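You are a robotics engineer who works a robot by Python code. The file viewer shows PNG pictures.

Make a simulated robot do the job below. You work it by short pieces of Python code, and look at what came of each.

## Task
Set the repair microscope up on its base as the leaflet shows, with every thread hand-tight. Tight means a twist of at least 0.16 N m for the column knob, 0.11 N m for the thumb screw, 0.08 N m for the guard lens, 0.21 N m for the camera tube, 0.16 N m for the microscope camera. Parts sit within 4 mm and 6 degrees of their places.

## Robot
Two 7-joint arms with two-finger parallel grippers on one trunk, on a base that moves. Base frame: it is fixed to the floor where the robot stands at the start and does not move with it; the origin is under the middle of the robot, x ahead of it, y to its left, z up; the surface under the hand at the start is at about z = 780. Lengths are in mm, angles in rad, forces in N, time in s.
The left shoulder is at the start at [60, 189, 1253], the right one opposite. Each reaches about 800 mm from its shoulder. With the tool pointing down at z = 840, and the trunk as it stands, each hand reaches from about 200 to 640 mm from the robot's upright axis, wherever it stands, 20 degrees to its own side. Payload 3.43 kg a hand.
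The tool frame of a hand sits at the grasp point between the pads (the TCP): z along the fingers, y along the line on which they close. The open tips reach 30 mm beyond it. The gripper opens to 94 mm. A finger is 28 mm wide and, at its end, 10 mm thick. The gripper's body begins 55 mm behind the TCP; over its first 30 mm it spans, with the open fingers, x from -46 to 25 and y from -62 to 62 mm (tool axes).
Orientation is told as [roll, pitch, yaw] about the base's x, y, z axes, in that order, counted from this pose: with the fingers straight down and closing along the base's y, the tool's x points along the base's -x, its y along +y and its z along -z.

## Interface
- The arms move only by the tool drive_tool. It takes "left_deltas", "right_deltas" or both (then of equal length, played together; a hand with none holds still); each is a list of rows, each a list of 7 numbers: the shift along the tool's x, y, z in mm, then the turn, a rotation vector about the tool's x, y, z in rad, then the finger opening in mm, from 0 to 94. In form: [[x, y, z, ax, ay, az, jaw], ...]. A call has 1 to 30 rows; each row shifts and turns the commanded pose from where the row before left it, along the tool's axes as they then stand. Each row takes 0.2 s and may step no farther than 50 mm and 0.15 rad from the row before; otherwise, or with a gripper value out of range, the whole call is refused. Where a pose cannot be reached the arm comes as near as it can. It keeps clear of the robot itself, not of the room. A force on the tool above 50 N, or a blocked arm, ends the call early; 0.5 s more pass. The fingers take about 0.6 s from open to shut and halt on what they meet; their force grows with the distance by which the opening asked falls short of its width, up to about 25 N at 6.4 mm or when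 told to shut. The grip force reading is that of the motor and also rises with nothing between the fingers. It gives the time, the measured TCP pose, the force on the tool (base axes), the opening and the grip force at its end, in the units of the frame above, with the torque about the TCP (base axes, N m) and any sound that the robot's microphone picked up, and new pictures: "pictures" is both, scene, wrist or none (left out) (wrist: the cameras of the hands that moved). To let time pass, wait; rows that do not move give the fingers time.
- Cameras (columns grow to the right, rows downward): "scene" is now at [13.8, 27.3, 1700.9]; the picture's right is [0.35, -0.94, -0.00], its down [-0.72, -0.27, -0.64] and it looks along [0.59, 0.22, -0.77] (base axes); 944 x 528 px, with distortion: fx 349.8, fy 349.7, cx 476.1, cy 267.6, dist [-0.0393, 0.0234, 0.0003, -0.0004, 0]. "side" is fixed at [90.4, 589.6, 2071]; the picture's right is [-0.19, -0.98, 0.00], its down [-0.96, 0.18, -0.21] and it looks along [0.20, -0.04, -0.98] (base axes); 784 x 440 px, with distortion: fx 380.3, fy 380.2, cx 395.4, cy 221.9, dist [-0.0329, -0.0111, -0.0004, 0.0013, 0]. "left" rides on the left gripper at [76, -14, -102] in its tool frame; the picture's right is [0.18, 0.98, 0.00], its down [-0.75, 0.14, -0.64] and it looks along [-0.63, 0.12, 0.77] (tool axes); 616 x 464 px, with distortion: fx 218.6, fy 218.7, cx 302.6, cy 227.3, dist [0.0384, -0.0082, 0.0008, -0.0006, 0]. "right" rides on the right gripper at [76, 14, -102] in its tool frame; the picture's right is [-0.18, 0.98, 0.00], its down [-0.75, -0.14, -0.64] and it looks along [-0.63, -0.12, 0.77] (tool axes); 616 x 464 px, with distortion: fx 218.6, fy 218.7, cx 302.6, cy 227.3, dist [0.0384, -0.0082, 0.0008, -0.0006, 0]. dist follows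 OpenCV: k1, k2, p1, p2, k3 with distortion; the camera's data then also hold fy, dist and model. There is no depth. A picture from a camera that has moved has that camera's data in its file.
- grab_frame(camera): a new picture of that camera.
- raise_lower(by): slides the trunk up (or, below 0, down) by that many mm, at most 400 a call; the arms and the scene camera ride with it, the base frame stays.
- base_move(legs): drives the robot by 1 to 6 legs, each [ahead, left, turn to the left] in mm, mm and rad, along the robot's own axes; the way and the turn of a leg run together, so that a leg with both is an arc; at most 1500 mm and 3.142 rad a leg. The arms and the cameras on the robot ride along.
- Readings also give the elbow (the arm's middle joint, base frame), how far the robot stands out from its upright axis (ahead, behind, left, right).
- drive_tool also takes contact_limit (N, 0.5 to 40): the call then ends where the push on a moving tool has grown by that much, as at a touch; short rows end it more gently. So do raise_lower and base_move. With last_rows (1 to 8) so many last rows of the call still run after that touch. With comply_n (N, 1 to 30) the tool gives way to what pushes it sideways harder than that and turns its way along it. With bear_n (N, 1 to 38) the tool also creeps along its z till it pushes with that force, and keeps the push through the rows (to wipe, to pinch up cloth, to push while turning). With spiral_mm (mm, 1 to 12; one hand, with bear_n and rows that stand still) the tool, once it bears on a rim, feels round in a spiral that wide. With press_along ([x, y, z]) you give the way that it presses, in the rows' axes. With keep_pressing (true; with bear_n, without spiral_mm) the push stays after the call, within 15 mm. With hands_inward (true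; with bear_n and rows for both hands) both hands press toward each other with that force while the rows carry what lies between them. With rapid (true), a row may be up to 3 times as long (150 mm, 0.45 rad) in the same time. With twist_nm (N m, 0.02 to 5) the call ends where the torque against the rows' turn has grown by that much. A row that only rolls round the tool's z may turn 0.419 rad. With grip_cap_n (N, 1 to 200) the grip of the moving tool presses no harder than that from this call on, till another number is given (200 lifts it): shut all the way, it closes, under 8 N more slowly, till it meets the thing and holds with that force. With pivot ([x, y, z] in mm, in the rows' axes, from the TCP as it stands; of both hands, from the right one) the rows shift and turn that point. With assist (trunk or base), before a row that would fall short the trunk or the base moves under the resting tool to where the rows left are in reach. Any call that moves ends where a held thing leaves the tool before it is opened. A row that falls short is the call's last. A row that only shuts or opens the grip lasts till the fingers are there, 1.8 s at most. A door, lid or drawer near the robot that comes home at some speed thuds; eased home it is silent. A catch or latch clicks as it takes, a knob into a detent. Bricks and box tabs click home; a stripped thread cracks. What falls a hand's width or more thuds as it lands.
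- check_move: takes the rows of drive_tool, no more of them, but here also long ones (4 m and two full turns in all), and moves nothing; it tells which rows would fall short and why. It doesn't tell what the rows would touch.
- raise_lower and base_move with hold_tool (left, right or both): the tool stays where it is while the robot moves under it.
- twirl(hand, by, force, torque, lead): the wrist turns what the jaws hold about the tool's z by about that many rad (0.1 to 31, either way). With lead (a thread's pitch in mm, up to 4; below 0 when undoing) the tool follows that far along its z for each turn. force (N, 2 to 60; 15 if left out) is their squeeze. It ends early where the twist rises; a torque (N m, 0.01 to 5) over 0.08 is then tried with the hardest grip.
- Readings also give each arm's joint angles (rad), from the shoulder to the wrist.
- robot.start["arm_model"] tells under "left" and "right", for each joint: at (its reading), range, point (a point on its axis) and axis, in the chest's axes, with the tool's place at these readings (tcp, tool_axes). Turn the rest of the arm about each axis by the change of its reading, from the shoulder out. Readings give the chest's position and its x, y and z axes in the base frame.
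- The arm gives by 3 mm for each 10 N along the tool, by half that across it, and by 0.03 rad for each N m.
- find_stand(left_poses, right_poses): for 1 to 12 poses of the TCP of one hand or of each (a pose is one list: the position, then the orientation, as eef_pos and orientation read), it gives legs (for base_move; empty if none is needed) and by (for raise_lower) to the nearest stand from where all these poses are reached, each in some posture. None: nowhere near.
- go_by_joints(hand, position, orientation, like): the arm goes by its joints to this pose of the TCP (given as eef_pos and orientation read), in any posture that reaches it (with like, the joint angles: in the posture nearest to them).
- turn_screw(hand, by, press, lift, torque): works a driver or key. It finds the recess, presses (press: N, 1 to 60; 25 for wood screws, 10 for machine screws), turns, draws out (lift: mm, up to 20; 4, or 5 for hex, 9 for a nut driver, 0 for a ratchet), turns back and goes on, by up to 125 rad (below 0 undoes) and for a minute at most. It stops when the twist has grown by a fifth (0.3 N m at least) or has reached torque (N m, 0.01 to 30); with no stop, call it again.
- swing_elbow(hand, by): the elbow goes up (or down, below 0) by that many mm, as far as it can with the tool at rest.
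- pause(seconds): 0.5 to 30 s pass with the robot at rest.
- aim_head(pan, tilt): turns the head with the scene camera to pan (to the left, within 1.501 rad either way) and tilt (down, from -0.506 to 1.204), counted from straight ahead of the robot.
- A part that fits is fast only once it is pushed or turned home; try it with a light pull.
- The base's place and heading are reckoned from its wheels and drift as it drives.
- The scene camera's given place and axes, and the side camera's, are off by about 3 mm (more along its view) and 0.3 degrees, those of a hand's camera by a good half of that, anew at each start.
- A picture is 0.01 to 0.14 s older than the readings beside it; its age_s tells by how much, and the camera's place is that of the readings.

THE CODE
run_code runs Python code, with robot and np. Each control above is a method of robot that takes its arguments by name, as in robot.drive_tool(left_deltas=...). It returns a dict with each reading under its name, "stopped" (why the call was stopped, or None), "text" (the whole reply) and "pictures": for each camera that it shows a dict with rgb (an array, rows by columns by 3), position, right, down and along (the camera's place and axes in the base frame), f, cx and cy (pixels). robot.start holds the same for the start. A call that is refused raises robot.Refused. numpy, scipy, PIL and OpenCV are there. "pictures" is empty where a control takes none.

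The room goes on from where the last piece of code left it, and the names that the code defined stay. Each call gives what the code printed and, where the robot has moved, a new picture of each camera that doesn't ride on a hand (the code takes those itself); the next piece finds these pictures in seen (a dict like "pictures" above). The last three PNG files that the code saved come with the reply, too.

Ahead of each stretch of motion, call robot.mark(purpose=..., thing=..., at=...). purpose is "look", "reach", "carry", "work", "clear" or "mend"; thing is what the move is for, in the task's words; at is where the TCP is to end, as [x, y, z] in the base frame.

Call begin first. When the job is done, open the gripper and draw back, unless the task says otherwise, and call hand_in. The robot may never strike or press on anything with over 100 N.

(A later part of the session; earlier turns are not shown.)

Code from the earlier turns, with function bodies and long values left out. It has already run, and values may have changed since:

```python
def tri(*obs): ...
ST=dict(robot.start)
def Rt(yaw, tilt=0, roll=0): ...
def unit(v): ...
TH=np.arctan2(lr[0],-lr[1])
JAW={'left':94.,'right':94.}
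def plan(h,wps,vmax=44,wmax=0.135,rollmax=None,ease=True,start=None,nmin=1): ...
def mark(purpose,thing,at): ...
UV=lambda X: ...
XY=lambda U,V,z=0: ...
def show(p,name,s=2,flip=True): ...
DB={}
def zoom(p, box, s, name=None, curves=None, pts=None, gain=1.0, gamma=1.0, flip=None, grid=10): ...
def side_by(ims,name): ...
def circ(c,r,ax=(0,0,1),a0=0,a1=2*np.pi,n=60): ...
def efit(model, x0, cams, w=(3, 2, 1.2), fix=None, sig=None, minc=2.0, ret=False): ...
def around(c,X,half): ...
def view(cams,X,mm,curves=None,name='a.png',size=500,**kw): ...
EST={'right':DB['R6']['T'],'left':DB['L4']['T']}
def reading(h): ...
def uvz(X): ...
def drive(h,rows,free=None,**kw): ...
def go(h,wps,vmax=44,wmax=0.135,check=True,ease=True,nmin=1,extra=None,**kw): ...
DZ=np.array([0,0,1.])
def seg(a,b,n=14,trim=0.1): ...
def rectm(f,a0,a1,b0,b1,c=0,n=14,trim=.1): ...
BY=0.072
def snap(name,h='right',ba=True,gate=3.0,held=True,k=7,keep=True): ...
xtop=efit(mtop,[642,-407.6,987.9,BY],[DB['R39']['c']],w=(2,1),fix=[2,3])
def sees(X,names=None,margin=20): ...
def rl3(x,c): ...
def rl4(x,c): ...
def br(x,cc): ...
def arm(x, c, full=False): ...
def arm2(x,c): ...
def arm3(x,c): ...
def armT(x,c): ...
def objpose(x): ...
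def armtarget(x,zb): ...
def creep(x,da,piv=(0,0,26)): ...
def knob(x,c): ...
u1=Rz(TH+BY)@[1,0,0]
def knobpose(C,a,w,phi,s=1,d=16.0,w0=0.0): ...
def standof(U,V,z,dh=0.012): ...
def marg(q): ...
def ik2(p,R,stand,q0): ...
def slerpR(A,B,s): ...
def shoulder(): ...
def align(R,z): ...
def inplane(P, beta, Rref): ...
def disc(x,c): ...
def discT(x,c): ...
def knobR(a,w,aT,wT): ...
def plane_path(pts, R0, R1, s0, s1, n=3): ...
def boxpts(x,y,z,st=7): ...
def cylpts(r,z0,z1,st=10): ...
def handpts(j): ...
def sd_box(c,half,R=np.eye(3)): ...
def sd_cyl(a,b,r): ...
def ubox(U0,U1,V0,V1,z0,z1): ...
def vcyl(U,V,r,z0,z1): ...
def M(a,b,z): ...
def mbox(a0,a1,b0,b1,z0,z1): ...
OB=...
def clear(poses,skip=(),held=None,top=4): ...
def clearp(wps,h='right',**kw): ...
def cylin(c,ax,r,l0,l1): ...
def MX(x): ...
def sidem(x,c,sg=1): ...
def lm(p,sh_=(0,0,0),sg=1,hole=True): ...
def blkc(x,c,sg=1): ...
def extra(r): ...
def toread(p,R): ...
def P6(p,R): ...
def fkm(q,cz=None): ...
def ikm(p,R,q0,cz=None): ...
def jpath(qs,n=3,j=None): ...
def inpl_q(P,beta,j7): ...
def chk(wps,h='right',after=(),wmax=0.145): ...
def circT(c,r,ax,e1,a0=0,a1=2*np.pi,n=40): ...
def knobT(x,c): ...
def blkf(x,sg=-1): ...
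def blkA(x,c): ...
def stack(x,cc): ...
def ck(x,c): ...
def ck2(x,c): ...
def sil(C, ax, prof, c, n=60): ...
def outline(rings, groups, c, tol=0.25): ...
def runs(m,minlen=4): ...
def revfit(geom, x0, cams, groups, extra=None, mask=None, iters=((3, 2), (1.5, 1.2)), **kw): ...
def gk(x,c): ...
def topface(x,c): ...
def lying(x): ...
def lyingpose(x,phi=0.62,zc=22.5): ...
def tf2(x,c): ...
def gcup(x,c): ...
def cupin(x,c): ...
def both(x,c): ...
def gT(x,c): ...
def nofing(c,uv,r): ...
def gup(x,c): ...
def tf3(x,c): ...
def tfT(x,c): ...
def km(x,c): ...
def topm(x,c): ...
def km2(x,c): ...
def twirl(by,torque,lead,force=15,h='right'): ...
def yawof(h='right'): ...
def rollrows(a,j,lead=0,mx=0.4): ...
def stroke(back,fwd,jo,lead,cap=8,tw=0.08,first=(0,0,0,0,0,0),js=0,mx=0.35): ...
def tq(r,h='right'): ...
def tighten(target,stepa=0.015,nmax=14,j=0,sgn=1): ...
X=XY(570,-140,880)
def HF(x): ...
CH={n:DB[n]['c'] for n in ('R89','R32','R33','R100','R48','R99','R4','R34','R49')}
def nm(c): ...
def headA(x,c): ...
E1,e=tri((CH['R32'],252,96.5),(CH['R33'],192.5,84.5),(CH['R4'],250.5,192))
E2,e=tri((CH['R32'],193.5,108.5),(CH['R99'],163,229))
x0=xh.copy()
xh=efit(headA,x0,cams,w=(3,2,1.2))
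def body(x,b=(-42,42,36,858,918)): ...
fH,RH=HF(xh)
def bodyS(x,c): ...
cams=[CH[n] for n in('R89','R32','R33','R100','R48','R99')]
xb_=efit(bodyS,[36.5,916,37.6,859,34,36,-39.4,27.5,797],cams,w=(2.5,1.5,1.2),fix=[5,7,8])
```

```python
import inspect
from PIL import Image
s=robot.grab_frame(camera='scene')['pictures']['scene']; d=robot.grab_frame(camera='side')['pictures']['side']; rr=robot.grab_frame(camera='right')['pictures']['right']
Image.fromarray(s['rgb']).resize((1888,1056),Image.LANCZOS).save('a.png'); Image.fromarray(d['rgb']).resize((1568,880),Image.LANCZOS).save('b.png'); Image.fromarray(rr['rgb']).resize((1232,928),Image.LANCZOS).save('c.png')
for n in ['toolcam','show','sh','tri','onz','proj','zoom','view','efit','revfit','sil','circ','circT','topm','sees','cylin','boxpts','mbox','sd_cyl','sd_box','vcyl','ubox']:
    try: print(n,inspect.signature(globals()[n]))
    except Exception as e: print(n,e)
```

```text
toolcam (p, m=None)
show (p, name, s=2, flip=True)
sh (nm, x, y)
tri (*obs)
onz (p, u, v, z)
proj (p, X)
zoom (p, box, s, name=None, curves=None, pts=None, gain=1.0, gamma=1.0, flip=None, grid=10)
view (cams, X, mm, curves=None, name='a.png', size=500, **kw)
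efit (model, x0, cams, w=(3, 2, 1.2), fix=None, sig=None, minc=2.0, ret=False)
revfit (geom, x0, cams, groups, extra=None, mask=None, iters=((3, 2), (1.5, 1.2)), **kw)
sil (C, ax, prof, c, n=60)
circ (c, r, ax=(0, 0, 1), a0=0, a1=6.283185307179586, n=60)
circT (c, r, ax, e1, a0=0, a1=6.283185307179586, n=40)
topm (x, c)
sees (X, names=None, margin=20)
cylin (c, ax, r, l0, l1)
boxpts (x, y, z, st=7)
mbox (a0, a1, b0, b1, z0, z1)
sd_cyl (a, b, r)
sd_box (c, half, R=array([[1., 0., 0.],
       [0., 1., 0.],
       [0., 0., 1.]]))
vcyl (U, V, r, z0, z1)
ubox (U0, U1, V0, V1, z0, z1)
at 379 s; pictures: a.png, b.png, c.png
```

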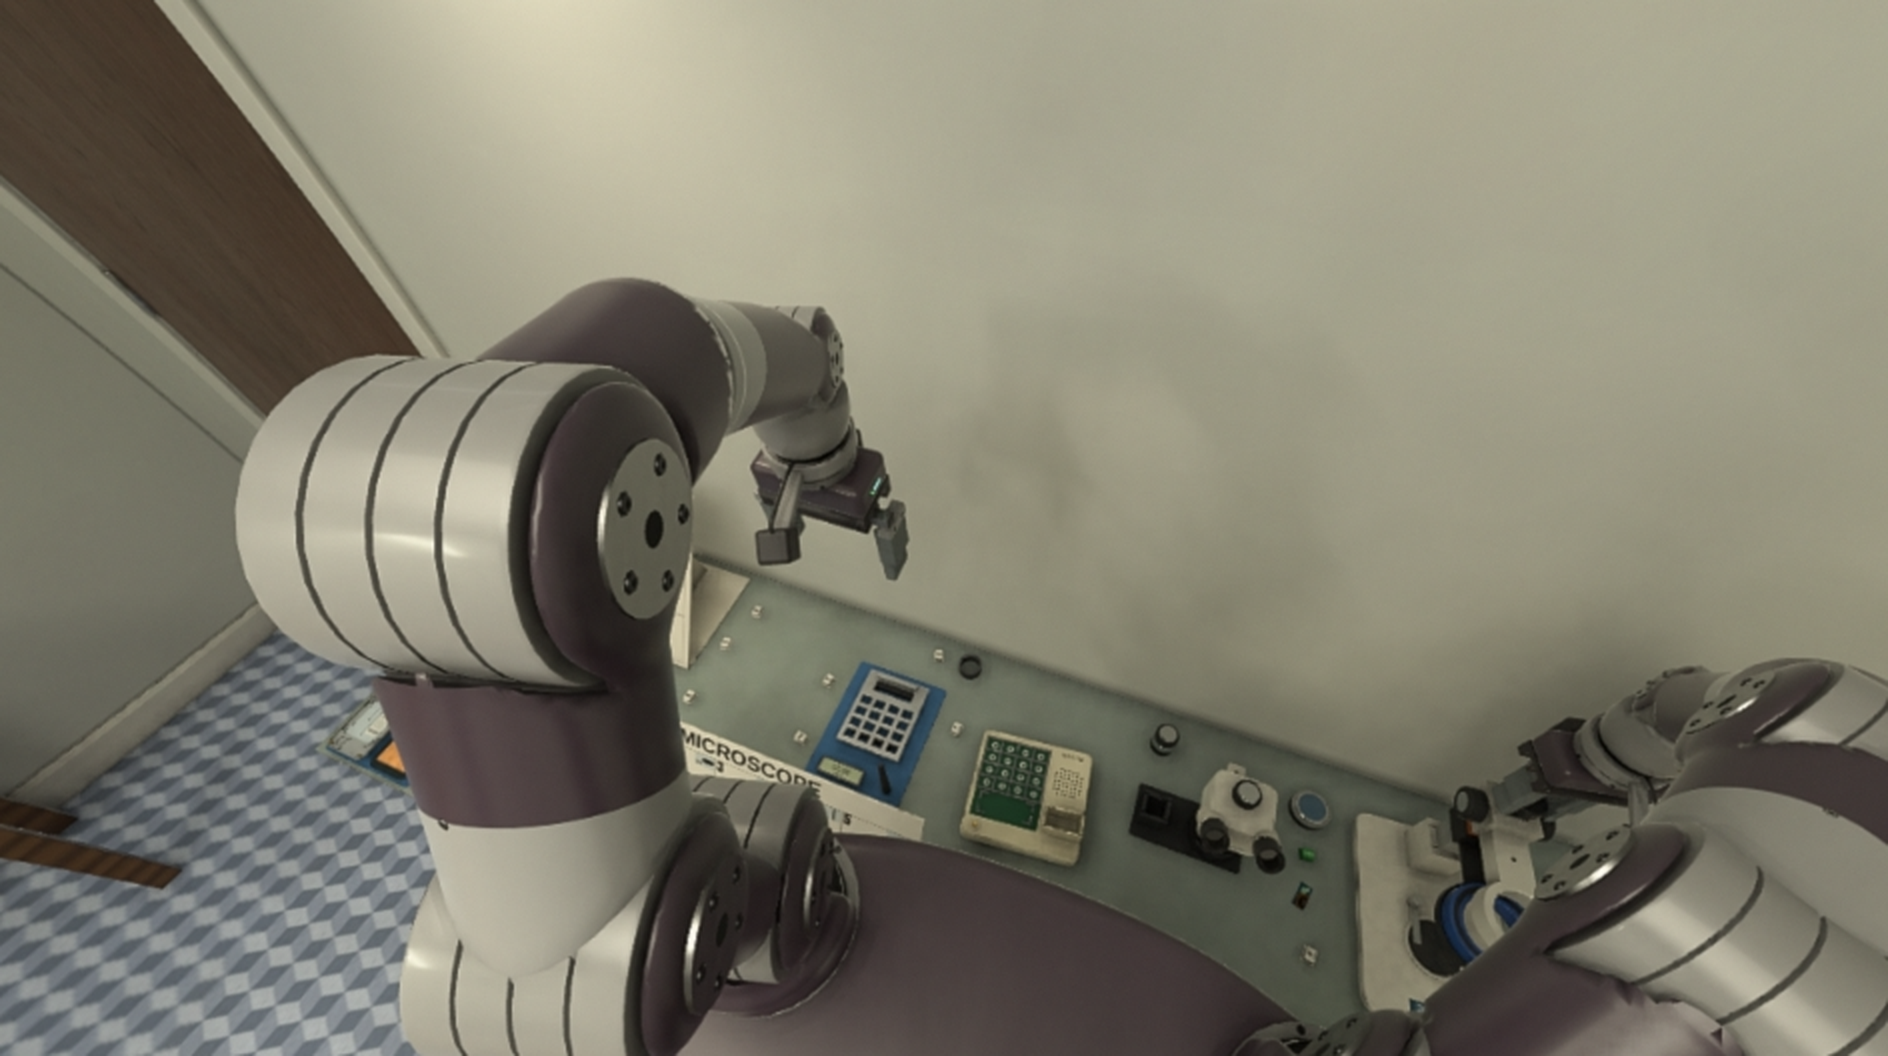

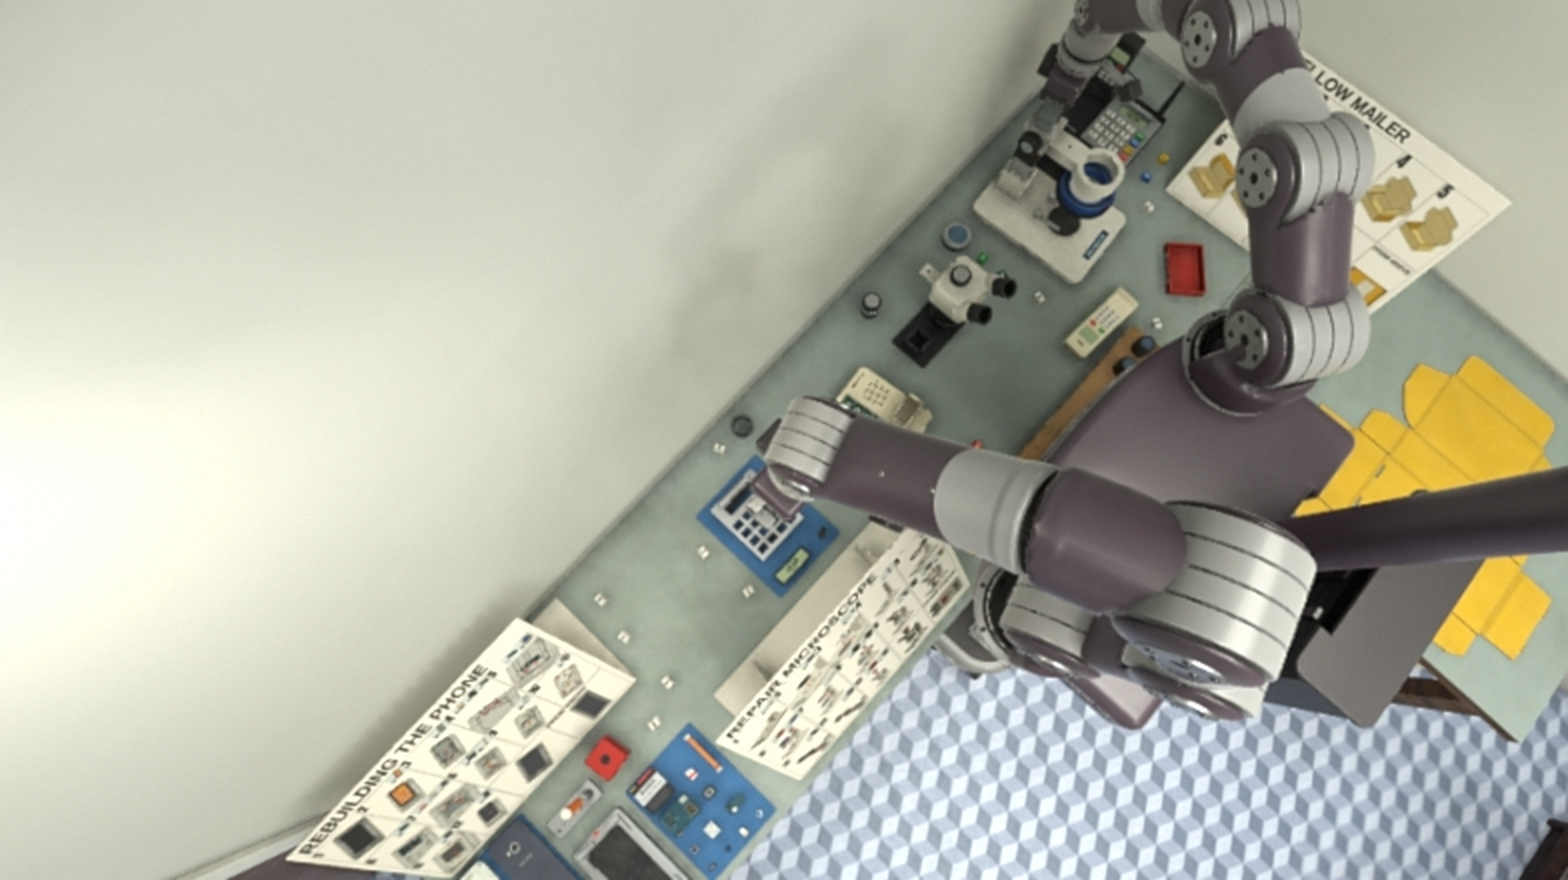

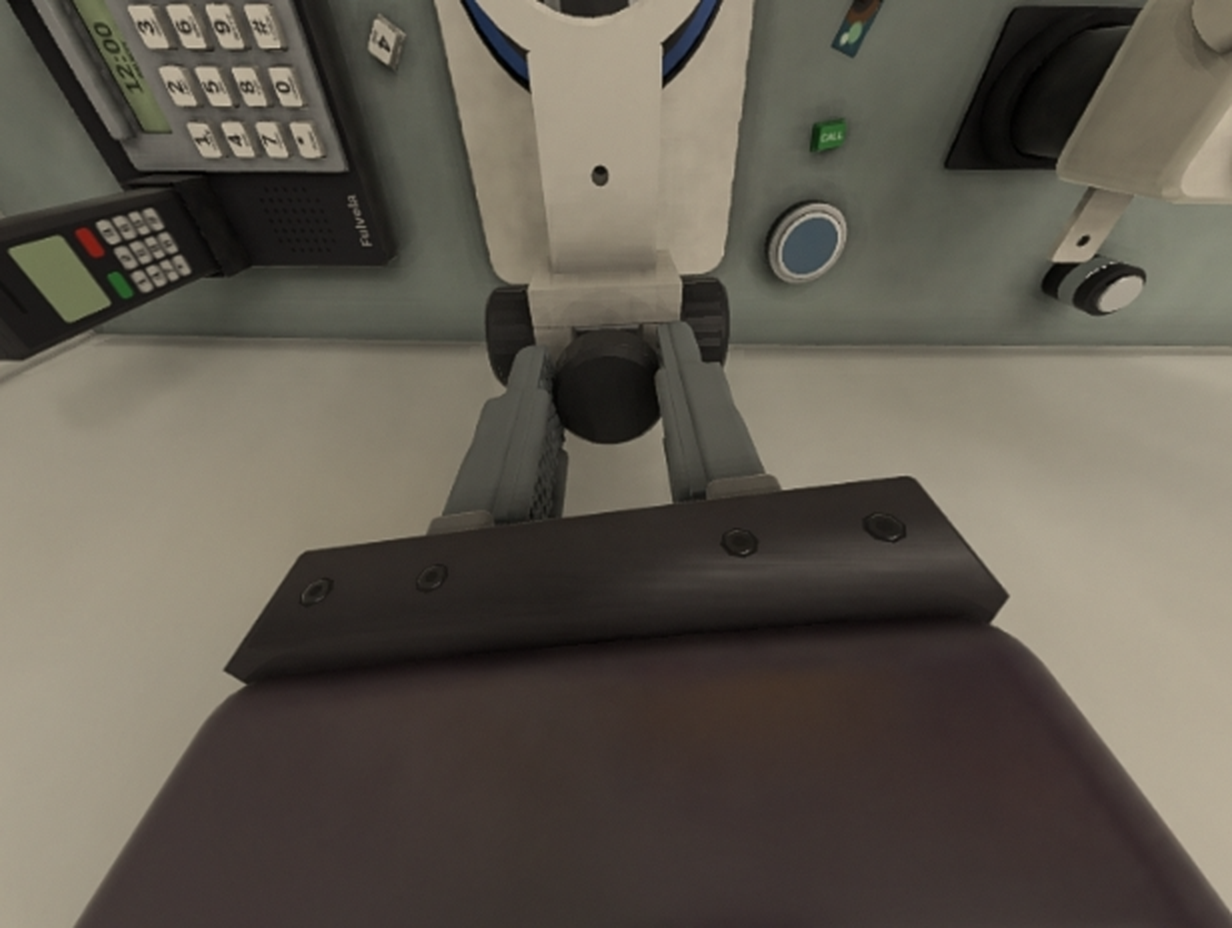

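```python
print(list(DB.keys()))
print(xh)
print(sees(fH(0,0,900)))
view([DB[n]['c'] for n in ['R32','R33','R34','R48','R89','R99','R100','R102']],fH(-10,0,880),110,name='a.png',size=480)
```

```text
['R4', 'L4', 'R5', 'R6', 'R7', 'R8', 'R9', 'R10', 'R11', 'R12', 'R13', 'R14', 'R15', 'R16', 'R17', 'R0', 'L0', 'L3', 'R18', 'R19', 'R20', 'R21', 'R22', 'R23', 'R24', 'R25', 'R26', 'R27', 'R28', 'R29', 'R30', 'R31', 'R32', 'R33', 'R34', 'R35', 'R36', 'R37', 'R38', 'R39', 'R40', 'R41', 'R42', 'R43', 'R44', 'R45', 'R46', 'R47', 'R48', 'R49', 'R50', 'R51', 'R52', 'R53', 'R54', 'R55', 'R56', 'R57', 'R58', 'R59', 'R60', 'R61', 'R62', 'R63', 'R64', 'R65', 'R66', 'R67', 'R68', 'R69', 'R70', 'R71', 'R72', 'R73', 'R74', 'R75', 'R76', 'R77', 'R78', 'R79', 'R80', 'R81', 'R82', 'R83', 'R84', 'L5', 'R85', 'R86', 'R87', 'R88', 'R89', 'L6', 'R90', 'R91', 'R92', 'R93', 'R94', 'R95', 'R96', 'R97', 'R98', 'R99', 'R100', 'R101', 'R102', 'R103', 'R104', 'R105', 'R106']
[ 569.421 -140.774    0.009    8.138  933.375   12.377  862.284  -65.123   30.997  937.412    0.775   15.935]
[(204, 'R34', 203, 182), (225, 'R33', 211, 169), (278, 'R99', 214, 254), (297, 'R40', 143, 61), (301, 'R89', 187, 90), (302, 'R32', 251, 153), (345, 'R4', 249, 219), (354, 'R48', 562, 62), (374, 'R101', 572, 133), (383, 'R100', 560, 128), (409, 'L0', 326, 197), (498, 'R0', 540, 225), (510, 'R81', 370, 230), (512, 'L3', 271, 180)]
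at 379 s; pictures: none, as the robot has not moved
```

```python
ims=view([DB[n]['c'] for n in ['R32','R33','R34','R48','R89','R99']],fH(-10,0,880),105,name='a.png',size=560)
side_by(ims[:3],'b.png'); side_by(ims[3:],'c.png')
```

```text
at 379 s; pictures: b.png, c.png
```

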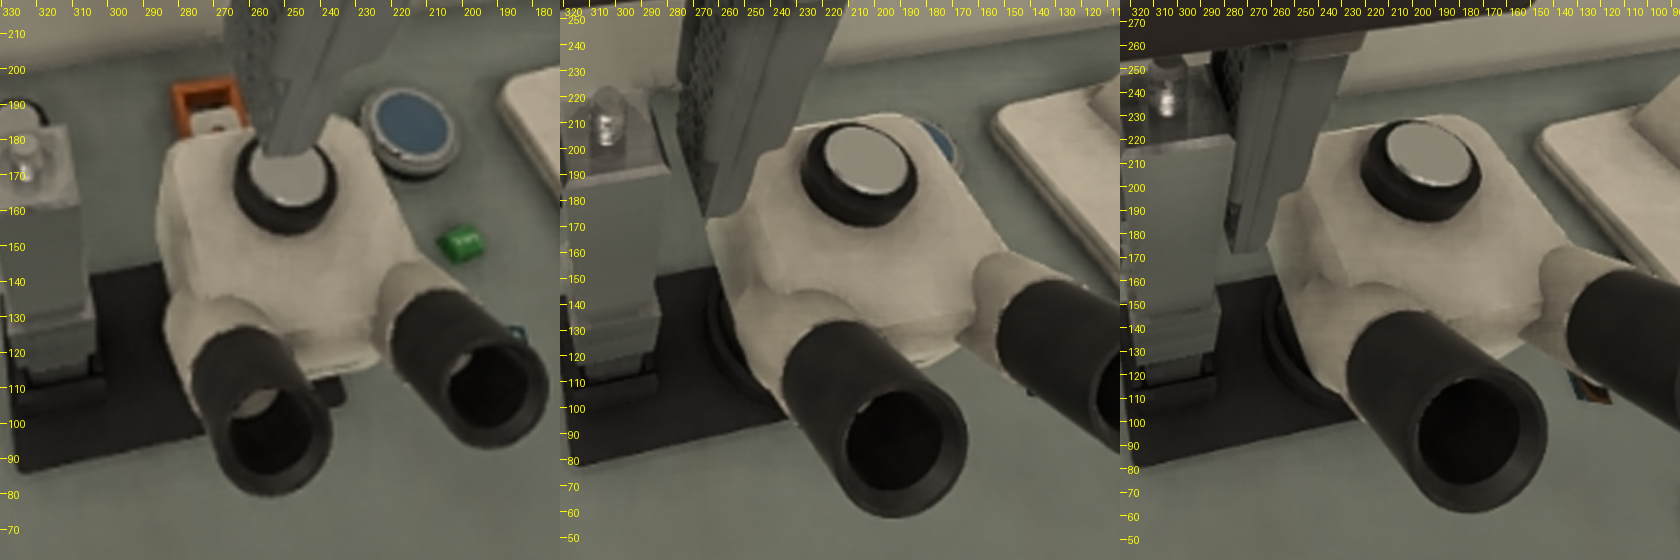

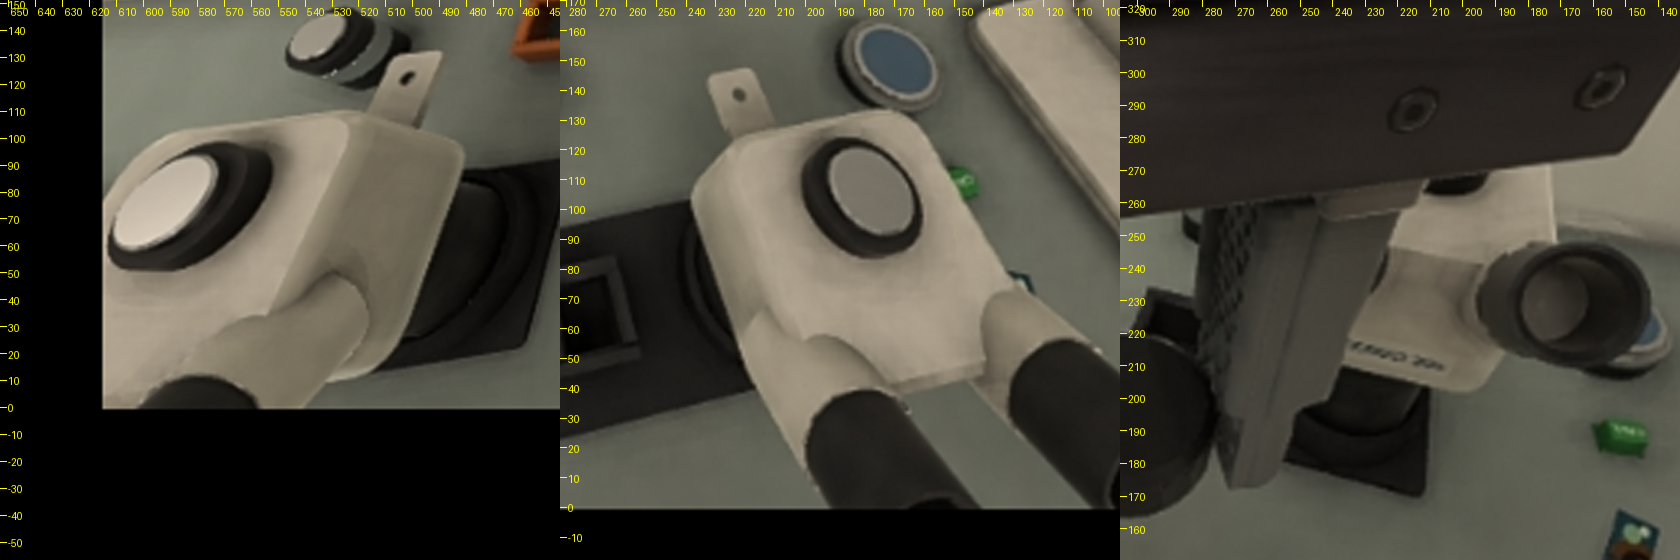

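```python
def patch(a0,a1,b,z0,z1): return np.array([fH(a0,b,z0),fH(a1,b,z0),fH(a1,b,z1),fH(a0,b,z1),fH(a0,b,z0)])
axT=RH@np.array([-np.cos(.775),0,np.sin(.775)])
def cu(c):
    o=[]
    for s in (1,-1):
        o+=[patch(-10,18,s*38,880,918)]
        o+=[circT(fH(-65.1,s*31,937.4)-axT*L,17,axT,DZ) for L in (60,)]
    o+=[np.array([fH(a,b,z) for a,b,z in [(-40,38,918),(34,38,918),(34,-38,918),(-40,-38,918),(-40,38,918)]]),np.array([fH(a,b,z) for a,b,z in [(-40,38,858),(34,38,858),(34,-38,858),(-40,-38,858),(-40,38,858)]])]
    return o
cur=robot.grab_frame(camera='right')['pictures']['right']
ims=view([DB[n]['c'] for n in ['R32','R48','R89','R33','R100','R101']],fH(-10,0,880),95,curves=cu,name='a.png',size=600,gain=1.3)
side_by(ims[:3],'b.png'); side_by(ims[3:],'c.png')
```

```text
at 379 s; pictures: b.png, c.png
```

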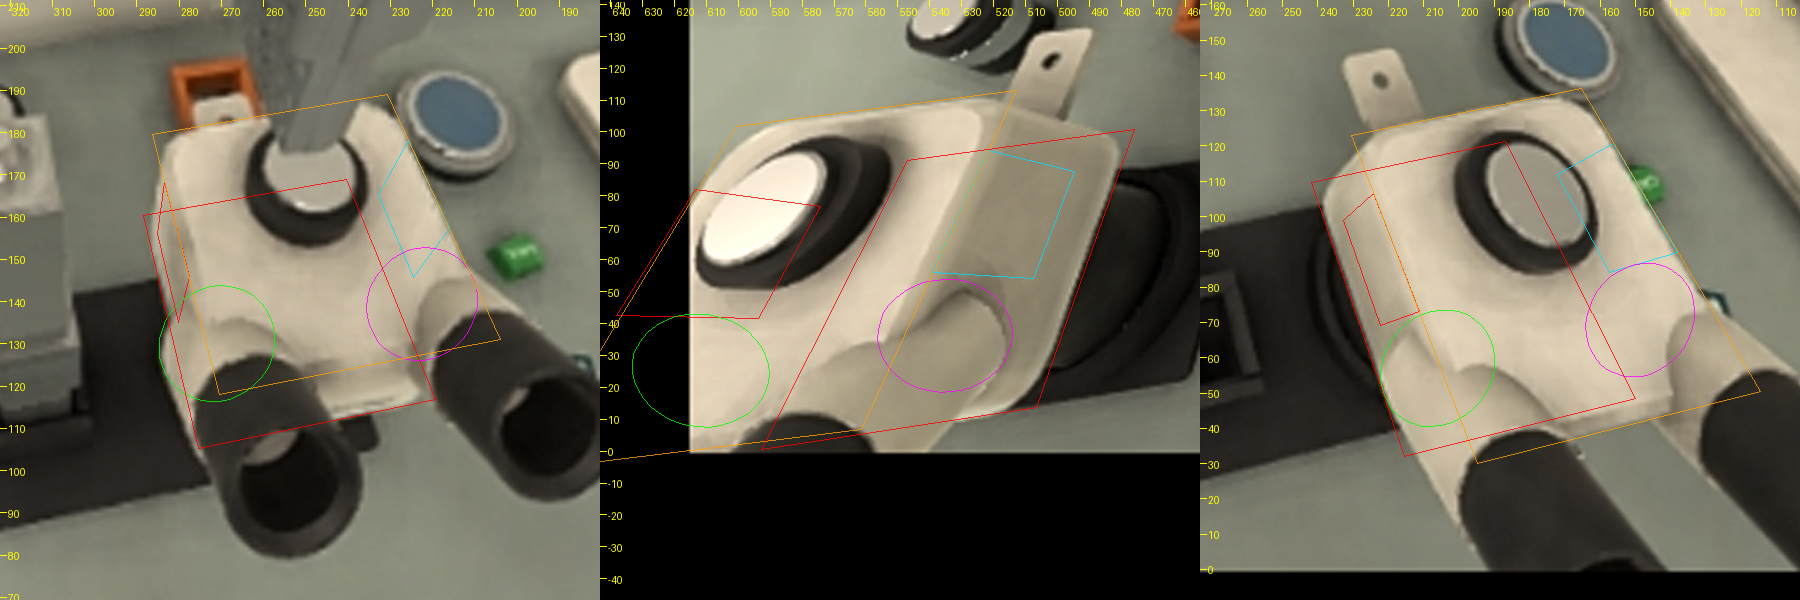

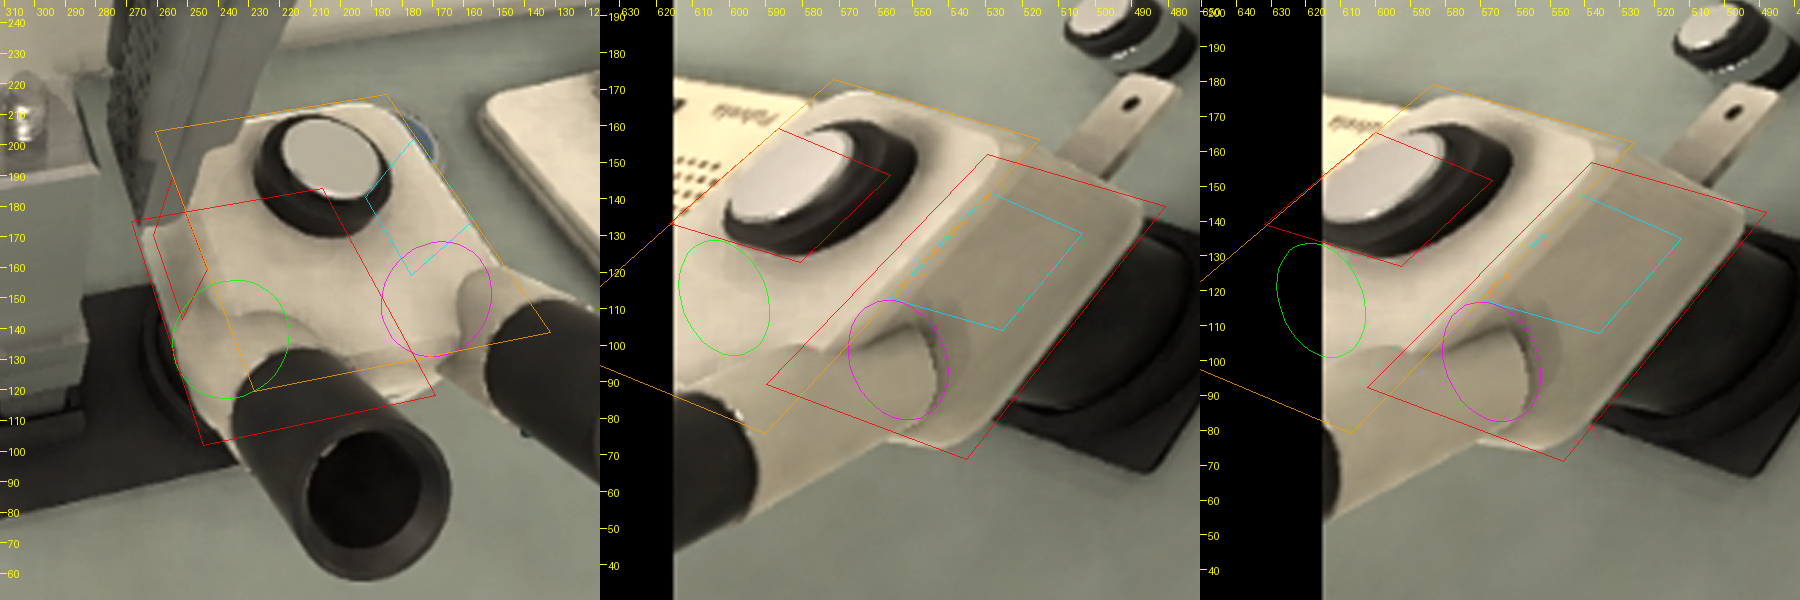

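```python
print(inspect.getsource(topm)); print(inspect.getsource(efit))
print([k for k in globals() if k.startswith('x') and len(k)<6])
print(sees(M(-115,0,971)))
print(EST['right'][0],uvz(EST['right'][0]),uvz(reading('right')[0]))
```

```text
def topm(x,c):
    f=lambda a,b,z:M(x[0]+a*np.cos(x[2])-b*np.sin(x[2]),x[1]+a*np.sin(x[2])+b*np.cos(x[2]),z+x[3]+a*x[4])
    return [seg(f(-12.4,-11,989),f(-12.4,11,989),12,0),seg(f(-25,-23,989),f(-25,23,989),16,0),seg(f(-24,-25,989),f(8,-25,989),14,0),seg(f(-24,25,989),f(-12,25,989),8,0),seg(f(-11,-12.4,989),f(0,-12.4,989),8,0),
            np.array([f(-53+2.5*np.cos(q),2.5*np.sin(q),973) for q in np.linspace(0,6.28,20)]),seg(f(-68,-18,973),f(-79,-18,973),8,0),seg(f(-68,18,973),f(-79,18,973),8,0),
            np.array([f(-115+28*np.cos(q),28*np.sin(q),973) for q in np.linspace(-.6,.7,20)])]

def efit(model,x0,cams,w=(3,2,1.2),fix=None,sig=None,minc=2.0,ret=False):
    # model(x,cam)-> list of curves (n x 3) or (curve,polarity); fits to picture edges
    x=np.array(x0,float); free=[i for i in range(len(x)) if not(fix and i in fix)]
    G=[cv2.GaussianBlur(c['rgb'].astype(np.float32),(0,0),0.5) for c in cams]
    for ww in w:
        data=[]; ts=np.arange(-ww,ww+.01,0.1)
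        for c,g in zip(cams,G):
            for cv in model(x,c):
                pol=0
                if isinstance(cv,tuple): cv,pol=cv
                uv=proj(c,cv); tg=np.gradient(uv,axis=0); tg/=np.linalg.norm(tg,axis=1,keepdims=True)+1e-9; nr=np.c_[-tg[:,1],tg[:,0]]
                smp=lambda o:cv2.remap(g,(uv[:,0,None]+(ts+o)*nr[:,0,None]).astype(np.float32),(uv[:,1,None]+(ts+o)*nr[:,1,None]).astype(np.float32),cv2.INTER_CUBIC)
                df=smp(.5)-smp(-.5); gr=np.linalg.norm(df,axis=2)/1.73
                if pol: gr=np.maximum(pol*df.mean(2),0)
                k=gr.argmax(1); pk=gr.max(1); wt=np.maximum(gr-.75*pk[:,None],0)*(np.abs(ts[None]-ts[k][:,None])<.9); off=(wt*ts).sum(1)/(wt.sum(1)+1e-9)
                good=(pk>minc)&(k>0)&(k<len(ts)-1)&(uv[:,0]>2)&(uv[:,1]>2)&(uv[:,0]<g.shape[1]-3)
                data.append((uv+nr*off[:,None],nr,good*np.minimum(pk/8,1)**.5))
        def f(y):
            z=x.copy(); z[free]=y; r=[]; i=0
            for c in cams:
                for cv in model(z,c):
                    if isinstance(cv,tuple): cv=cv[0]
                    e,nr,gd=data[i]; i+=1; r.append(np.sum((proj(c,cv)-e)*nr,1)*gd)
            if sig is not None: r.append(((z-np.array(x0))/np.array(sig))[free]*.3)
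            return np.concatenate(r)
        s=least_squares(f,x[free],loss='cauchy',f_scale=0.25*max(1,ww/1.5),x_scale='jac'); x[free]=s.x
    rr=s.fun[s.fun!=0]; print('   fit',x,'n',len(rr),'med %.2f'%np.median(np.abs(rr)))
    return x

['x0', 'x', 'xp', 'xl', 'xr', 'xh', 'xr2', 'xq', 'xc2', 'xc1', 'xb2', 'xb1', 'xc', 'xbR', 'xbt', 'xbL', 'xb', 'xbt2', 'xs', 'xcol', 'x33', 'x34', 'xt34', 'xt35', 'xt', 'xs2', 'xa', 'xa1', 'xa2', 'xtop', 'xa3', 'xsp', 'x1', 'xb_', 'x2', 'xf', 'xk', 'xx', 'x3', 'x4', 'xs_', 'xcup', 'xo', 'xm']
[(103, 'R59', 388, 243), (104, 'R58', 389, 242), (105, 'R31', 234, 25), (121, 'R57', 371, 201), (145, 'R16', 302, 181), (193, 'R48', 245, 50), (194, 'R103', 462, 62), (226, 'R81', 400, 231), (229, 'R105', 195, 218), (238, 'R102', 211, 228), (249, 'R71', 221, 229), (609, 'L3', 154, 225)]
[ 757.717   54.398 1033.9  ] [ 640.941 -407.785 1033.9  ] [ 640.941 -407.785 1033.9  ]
at 379 s; pictures: none, as the robot has not moved
```

```python
OB['cknob']=sd_cyl(M(0,0,989),M(0,0,1020),18)
print(xtop)
Rh=Rt(TH+xh[2]); Gh=fH(7,0,905)
p0,R0=EST['right']
W1=XY(600,-385,1072)
wps=[(p0+[0,0,34],R0,56),(W1,slerpR(R0,Rh,0.3),66)]
JAW['right']=52
clearp(wps)
clear(plan('right',[(XY(578,-200,1010),Rh,94),(fH(7,0,975),Rh,94),(Gh,Rh,94)],44,.135,start=(W1,slerpR(R0,Rh,0.3))),top=6)
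chk(wps+[(XY(578,-200,1010),Rh,94),(fH(7,0,975),Rh,94),(Gh,Rh,94)])
for P in (Gh,fH(7,0,1000),M(-108,0,1110),M(-108,0,1018)):
    q,e=ikm(P,Rh,ST['right joints']); print(np.round(q,2),round(e,2))
JAW['right']=0
```

```text
[ 641.259 -407.432  987.9      0.072]
   clear: [(('fingers', 'cknob'), 9.1, 0), (('fingers', 'stud'), 29.0, 0), (('fingers', 'block'), 31.3, 0), (('fingers', 'kR'), 32.4, 0)]
   clear: [(('fingers', 'tubes'), 2.0, 7), (('fingers', 'head'), 5.7, 7), (('housing', 'tubes'), 9.0, 8), (('fingers', 'cknob'), 14.2, 0), (('fingers', 'port'), 24.4, 6), (('housing', 'port'), 27.0, 8)]
  rows 11 k 1 every row is in reach
Traceback (most recent call last):
  File "code201", line 12, in <module>
    q,e=ikm(P,Rh,ST['right joints']); print(np.round(q,2),round(e,2))
                 ~~^^^^^^^^^^^^^^^^
KeyError: 'right joints'
at 379 s; pictures: scene, side
```

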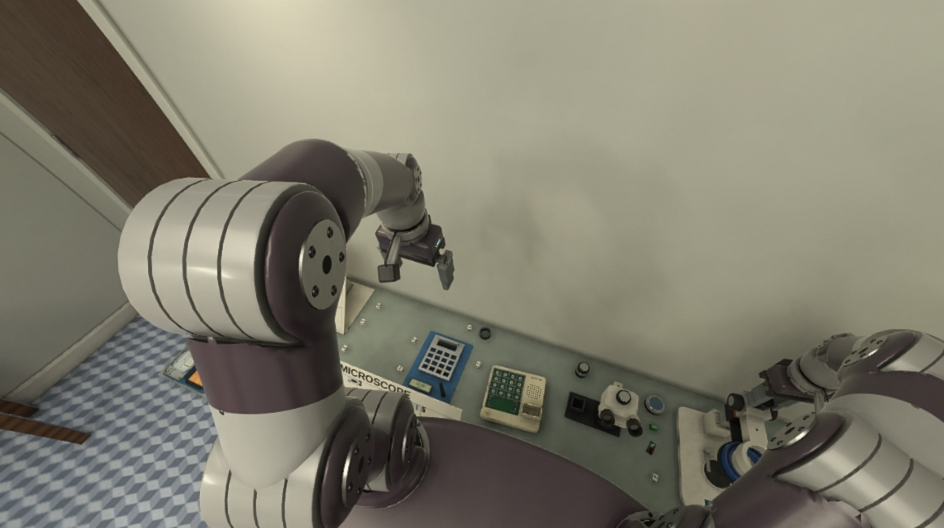

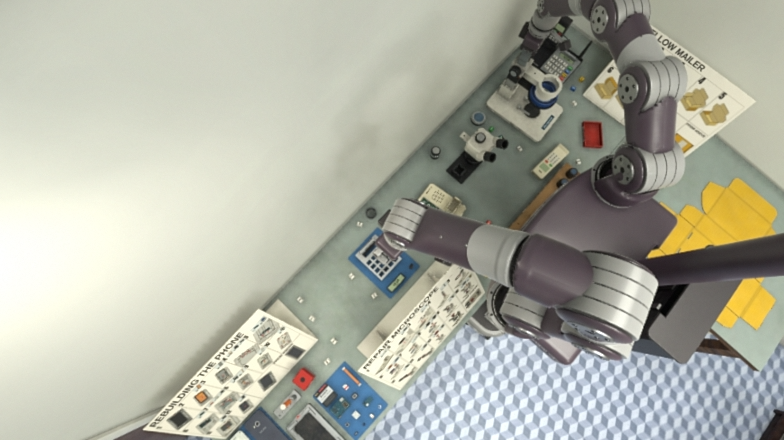

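```python
print([k for k in ST if 'joint' in k or 'chest' in k])
qk=[k for k in ST if 'joint' in k and 'right' in k][0]
def qnow(): return np.array(ST[qk])
RMh=Rt(TH+BY)
for P,R in ((Gh,Rh),(fH(7,0,1000),Rh),(fH(7,0,1110),Rh),(M(-108,0,1110),RMh),(M(-108,0,1018),RMh)):
    q,e=ikm(P,R,qnow()); print(np.round(q,2),round(e,2))
JAW['right']=52
chk(wps+[(XY(578,-200,1010),Rh,94),(fH(7,0,975),Rh,94),(Gh,Rh,94),(fH(7,0,1000),Rh),(XY(560,-260,1112),RMh),(M(-108,0,1112),RMh),(M(-108,0,1018),RMh)])
JAW['right']=0
```

```text
['left_joint angles', 'right_joint angles', 'chest position', 'chest axes', "left joints allow a turn about the tool's z of", "right joints allow a turn about the tool's z of"]
[ 0.06  1.02  0.65  1.38 -0.    0.09 -0.04] 0.0
[ 0.06  0.73  0.6   1.64 -0.    0.17 -0.05] 0.0
[ 0.06  0.42  0.53  1.8  -0.    0.38 -0.05] 0.0
[ 0.77  0.64  0.38  1.57 -0.    0.55 -0.83] 0.0
[ 0.78  0.82  0.52  1.39 -0.    0.42 -0.83] 0.0
  rows 22 k 1 every row is in reach
at 379 s; pictures: scene, side
```

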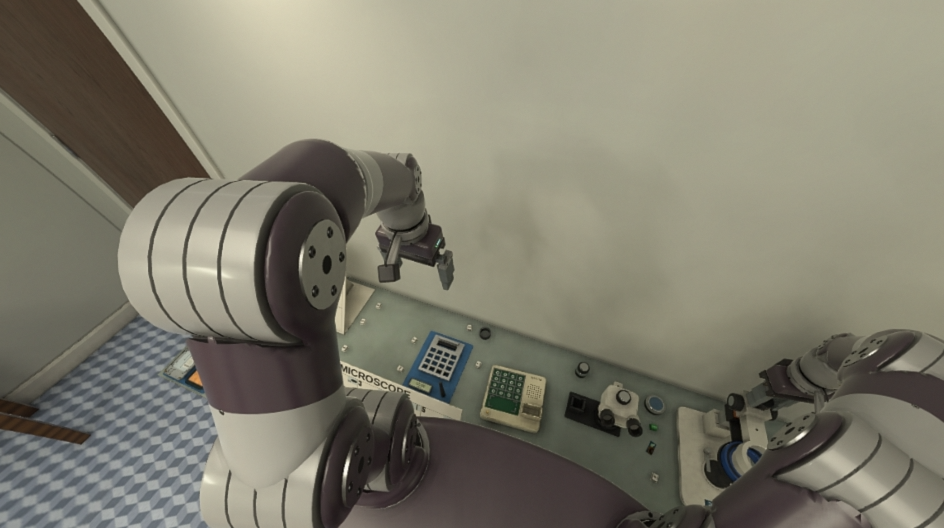

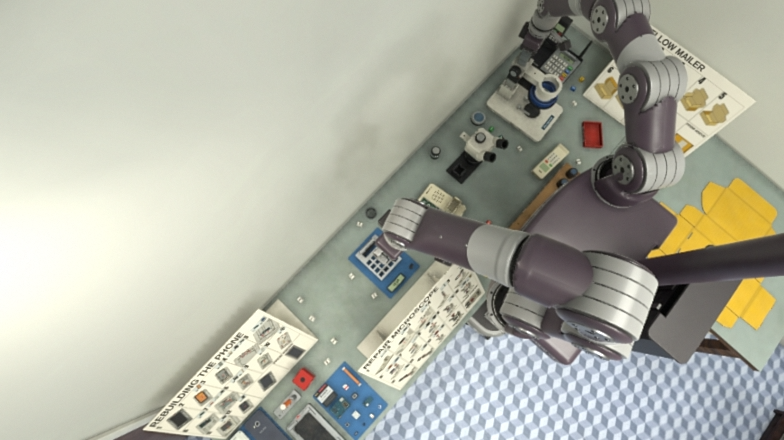

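```python
W1=XY(585,-372,1066)
mark('clear','column knob',W1)
r=drive('right',[[0,0,0,0,0,0,52]])
if not r['stopped']:
    p0,R0=EST['right']
    wps=[(p0+[0,0,36],R0,56),(W1,slerpR(R0,Rh,0.35),70)]
    clearp(wps); r=go('right',wps)
    c=snap('R107'); show(DB['R107'],'a.png',2.5)
```

```text
right t 379.8 uvz [ 640.7 -406.9 1032.5] ori [0.008 0.009 0.193] F [-0.   0.1 -0.4] T [ 0.01 -0.01  0.02] w 52.1 g 0.0 q [ 0.62  1.    0.4   1.04  0.    0.71 -0.79] chest 1344.0 
   >> stops so far: 3, the hardest at 74 N
   read-pred [-0.2  0.9 -1.4] [  0.   3. -11.]
   clear: [(('fingers', 'cknob'), 8.7, 0), (('fingers', 'stud'), 26.6, 0), (('fingers', 'block'), 27.8, 0), (('fingers', 'kR'), 28.9, 0)]
right t 381.1 uvz [ 585.  -372.6 1064.8] ori [0.001 0.002 0.125] F [ 0.1 -0.6  0.5] T [ 0.01 -0.01 -0.01] w 70.5 g 0.2 q [ 0.62  0.68  0.56  1.36  0.    0.54 -0.73] chest 1344.0 
   >> stops so far: 3, the hardest at 74 N
   read-pred [ 0.  -0.6 -1.2] [-3. -3. -9.]
R107 {'R48': 253, 'R39': 204, 'R63': 199, 'R100': 69, 'R35': 171, 'R45': 164, 'R31': 151}
BA 44 pics 3075 pts med px 0.16 mount [ 71.823  12.892 -98.812] [-0.134 -2.265 -2.767] drift {5: array([6.72 , 2.046, 8.723])}
   R107 inl 282 true-read [ 0.4  0.3  0.4  0.8 -1.2 -0.1]
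   est [ 585.44 -372.53 1065.77] [0.002 0.001 0.124]
at 381 s; pictures: scene, side, a.png
```

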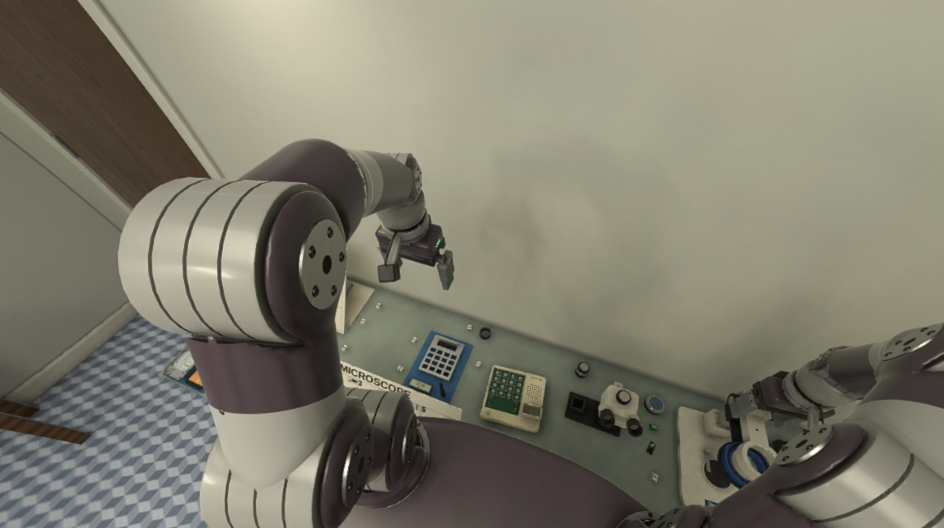

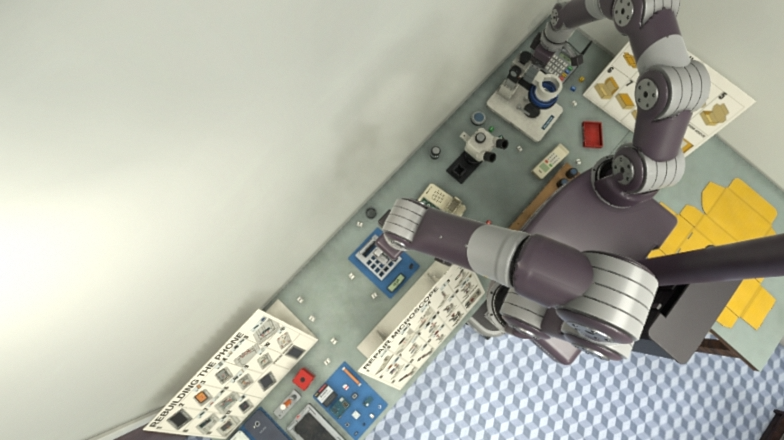

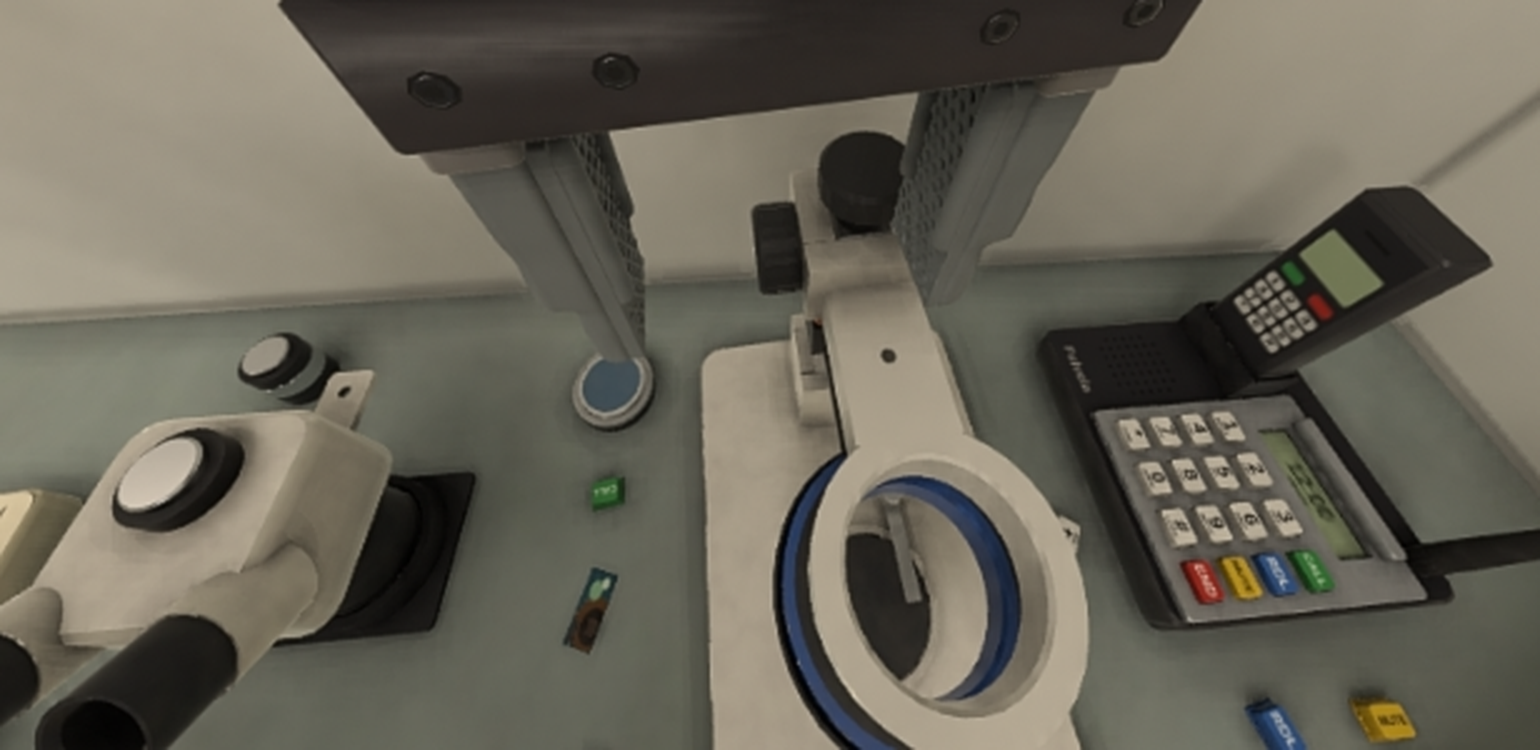

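```python
c=DB['R107']['c']
def ringm(x,c):
    a,b,z,ri,ro,dz=x
    C=M(a,b,z); ax=unit(DZ-dz*u1)
    return [circ(C,ri,ax,n=80),circ(C,ro,ax,n=80)[:],np.array(circ(M(a+62,b*53/115,z+62*dz),2.5,ax,n=20))]
zoom(c,around(c,M(-100,0,971),90),5,'a.png',curves=ringm([-115,0,971,28,38,.015],c),gain=1.1)
zoom(c,around(c,M(-100,0,971),90),5,'b.png',gain=1.1)
```

```text
at 381 s; pictures: a.png, b.png
```

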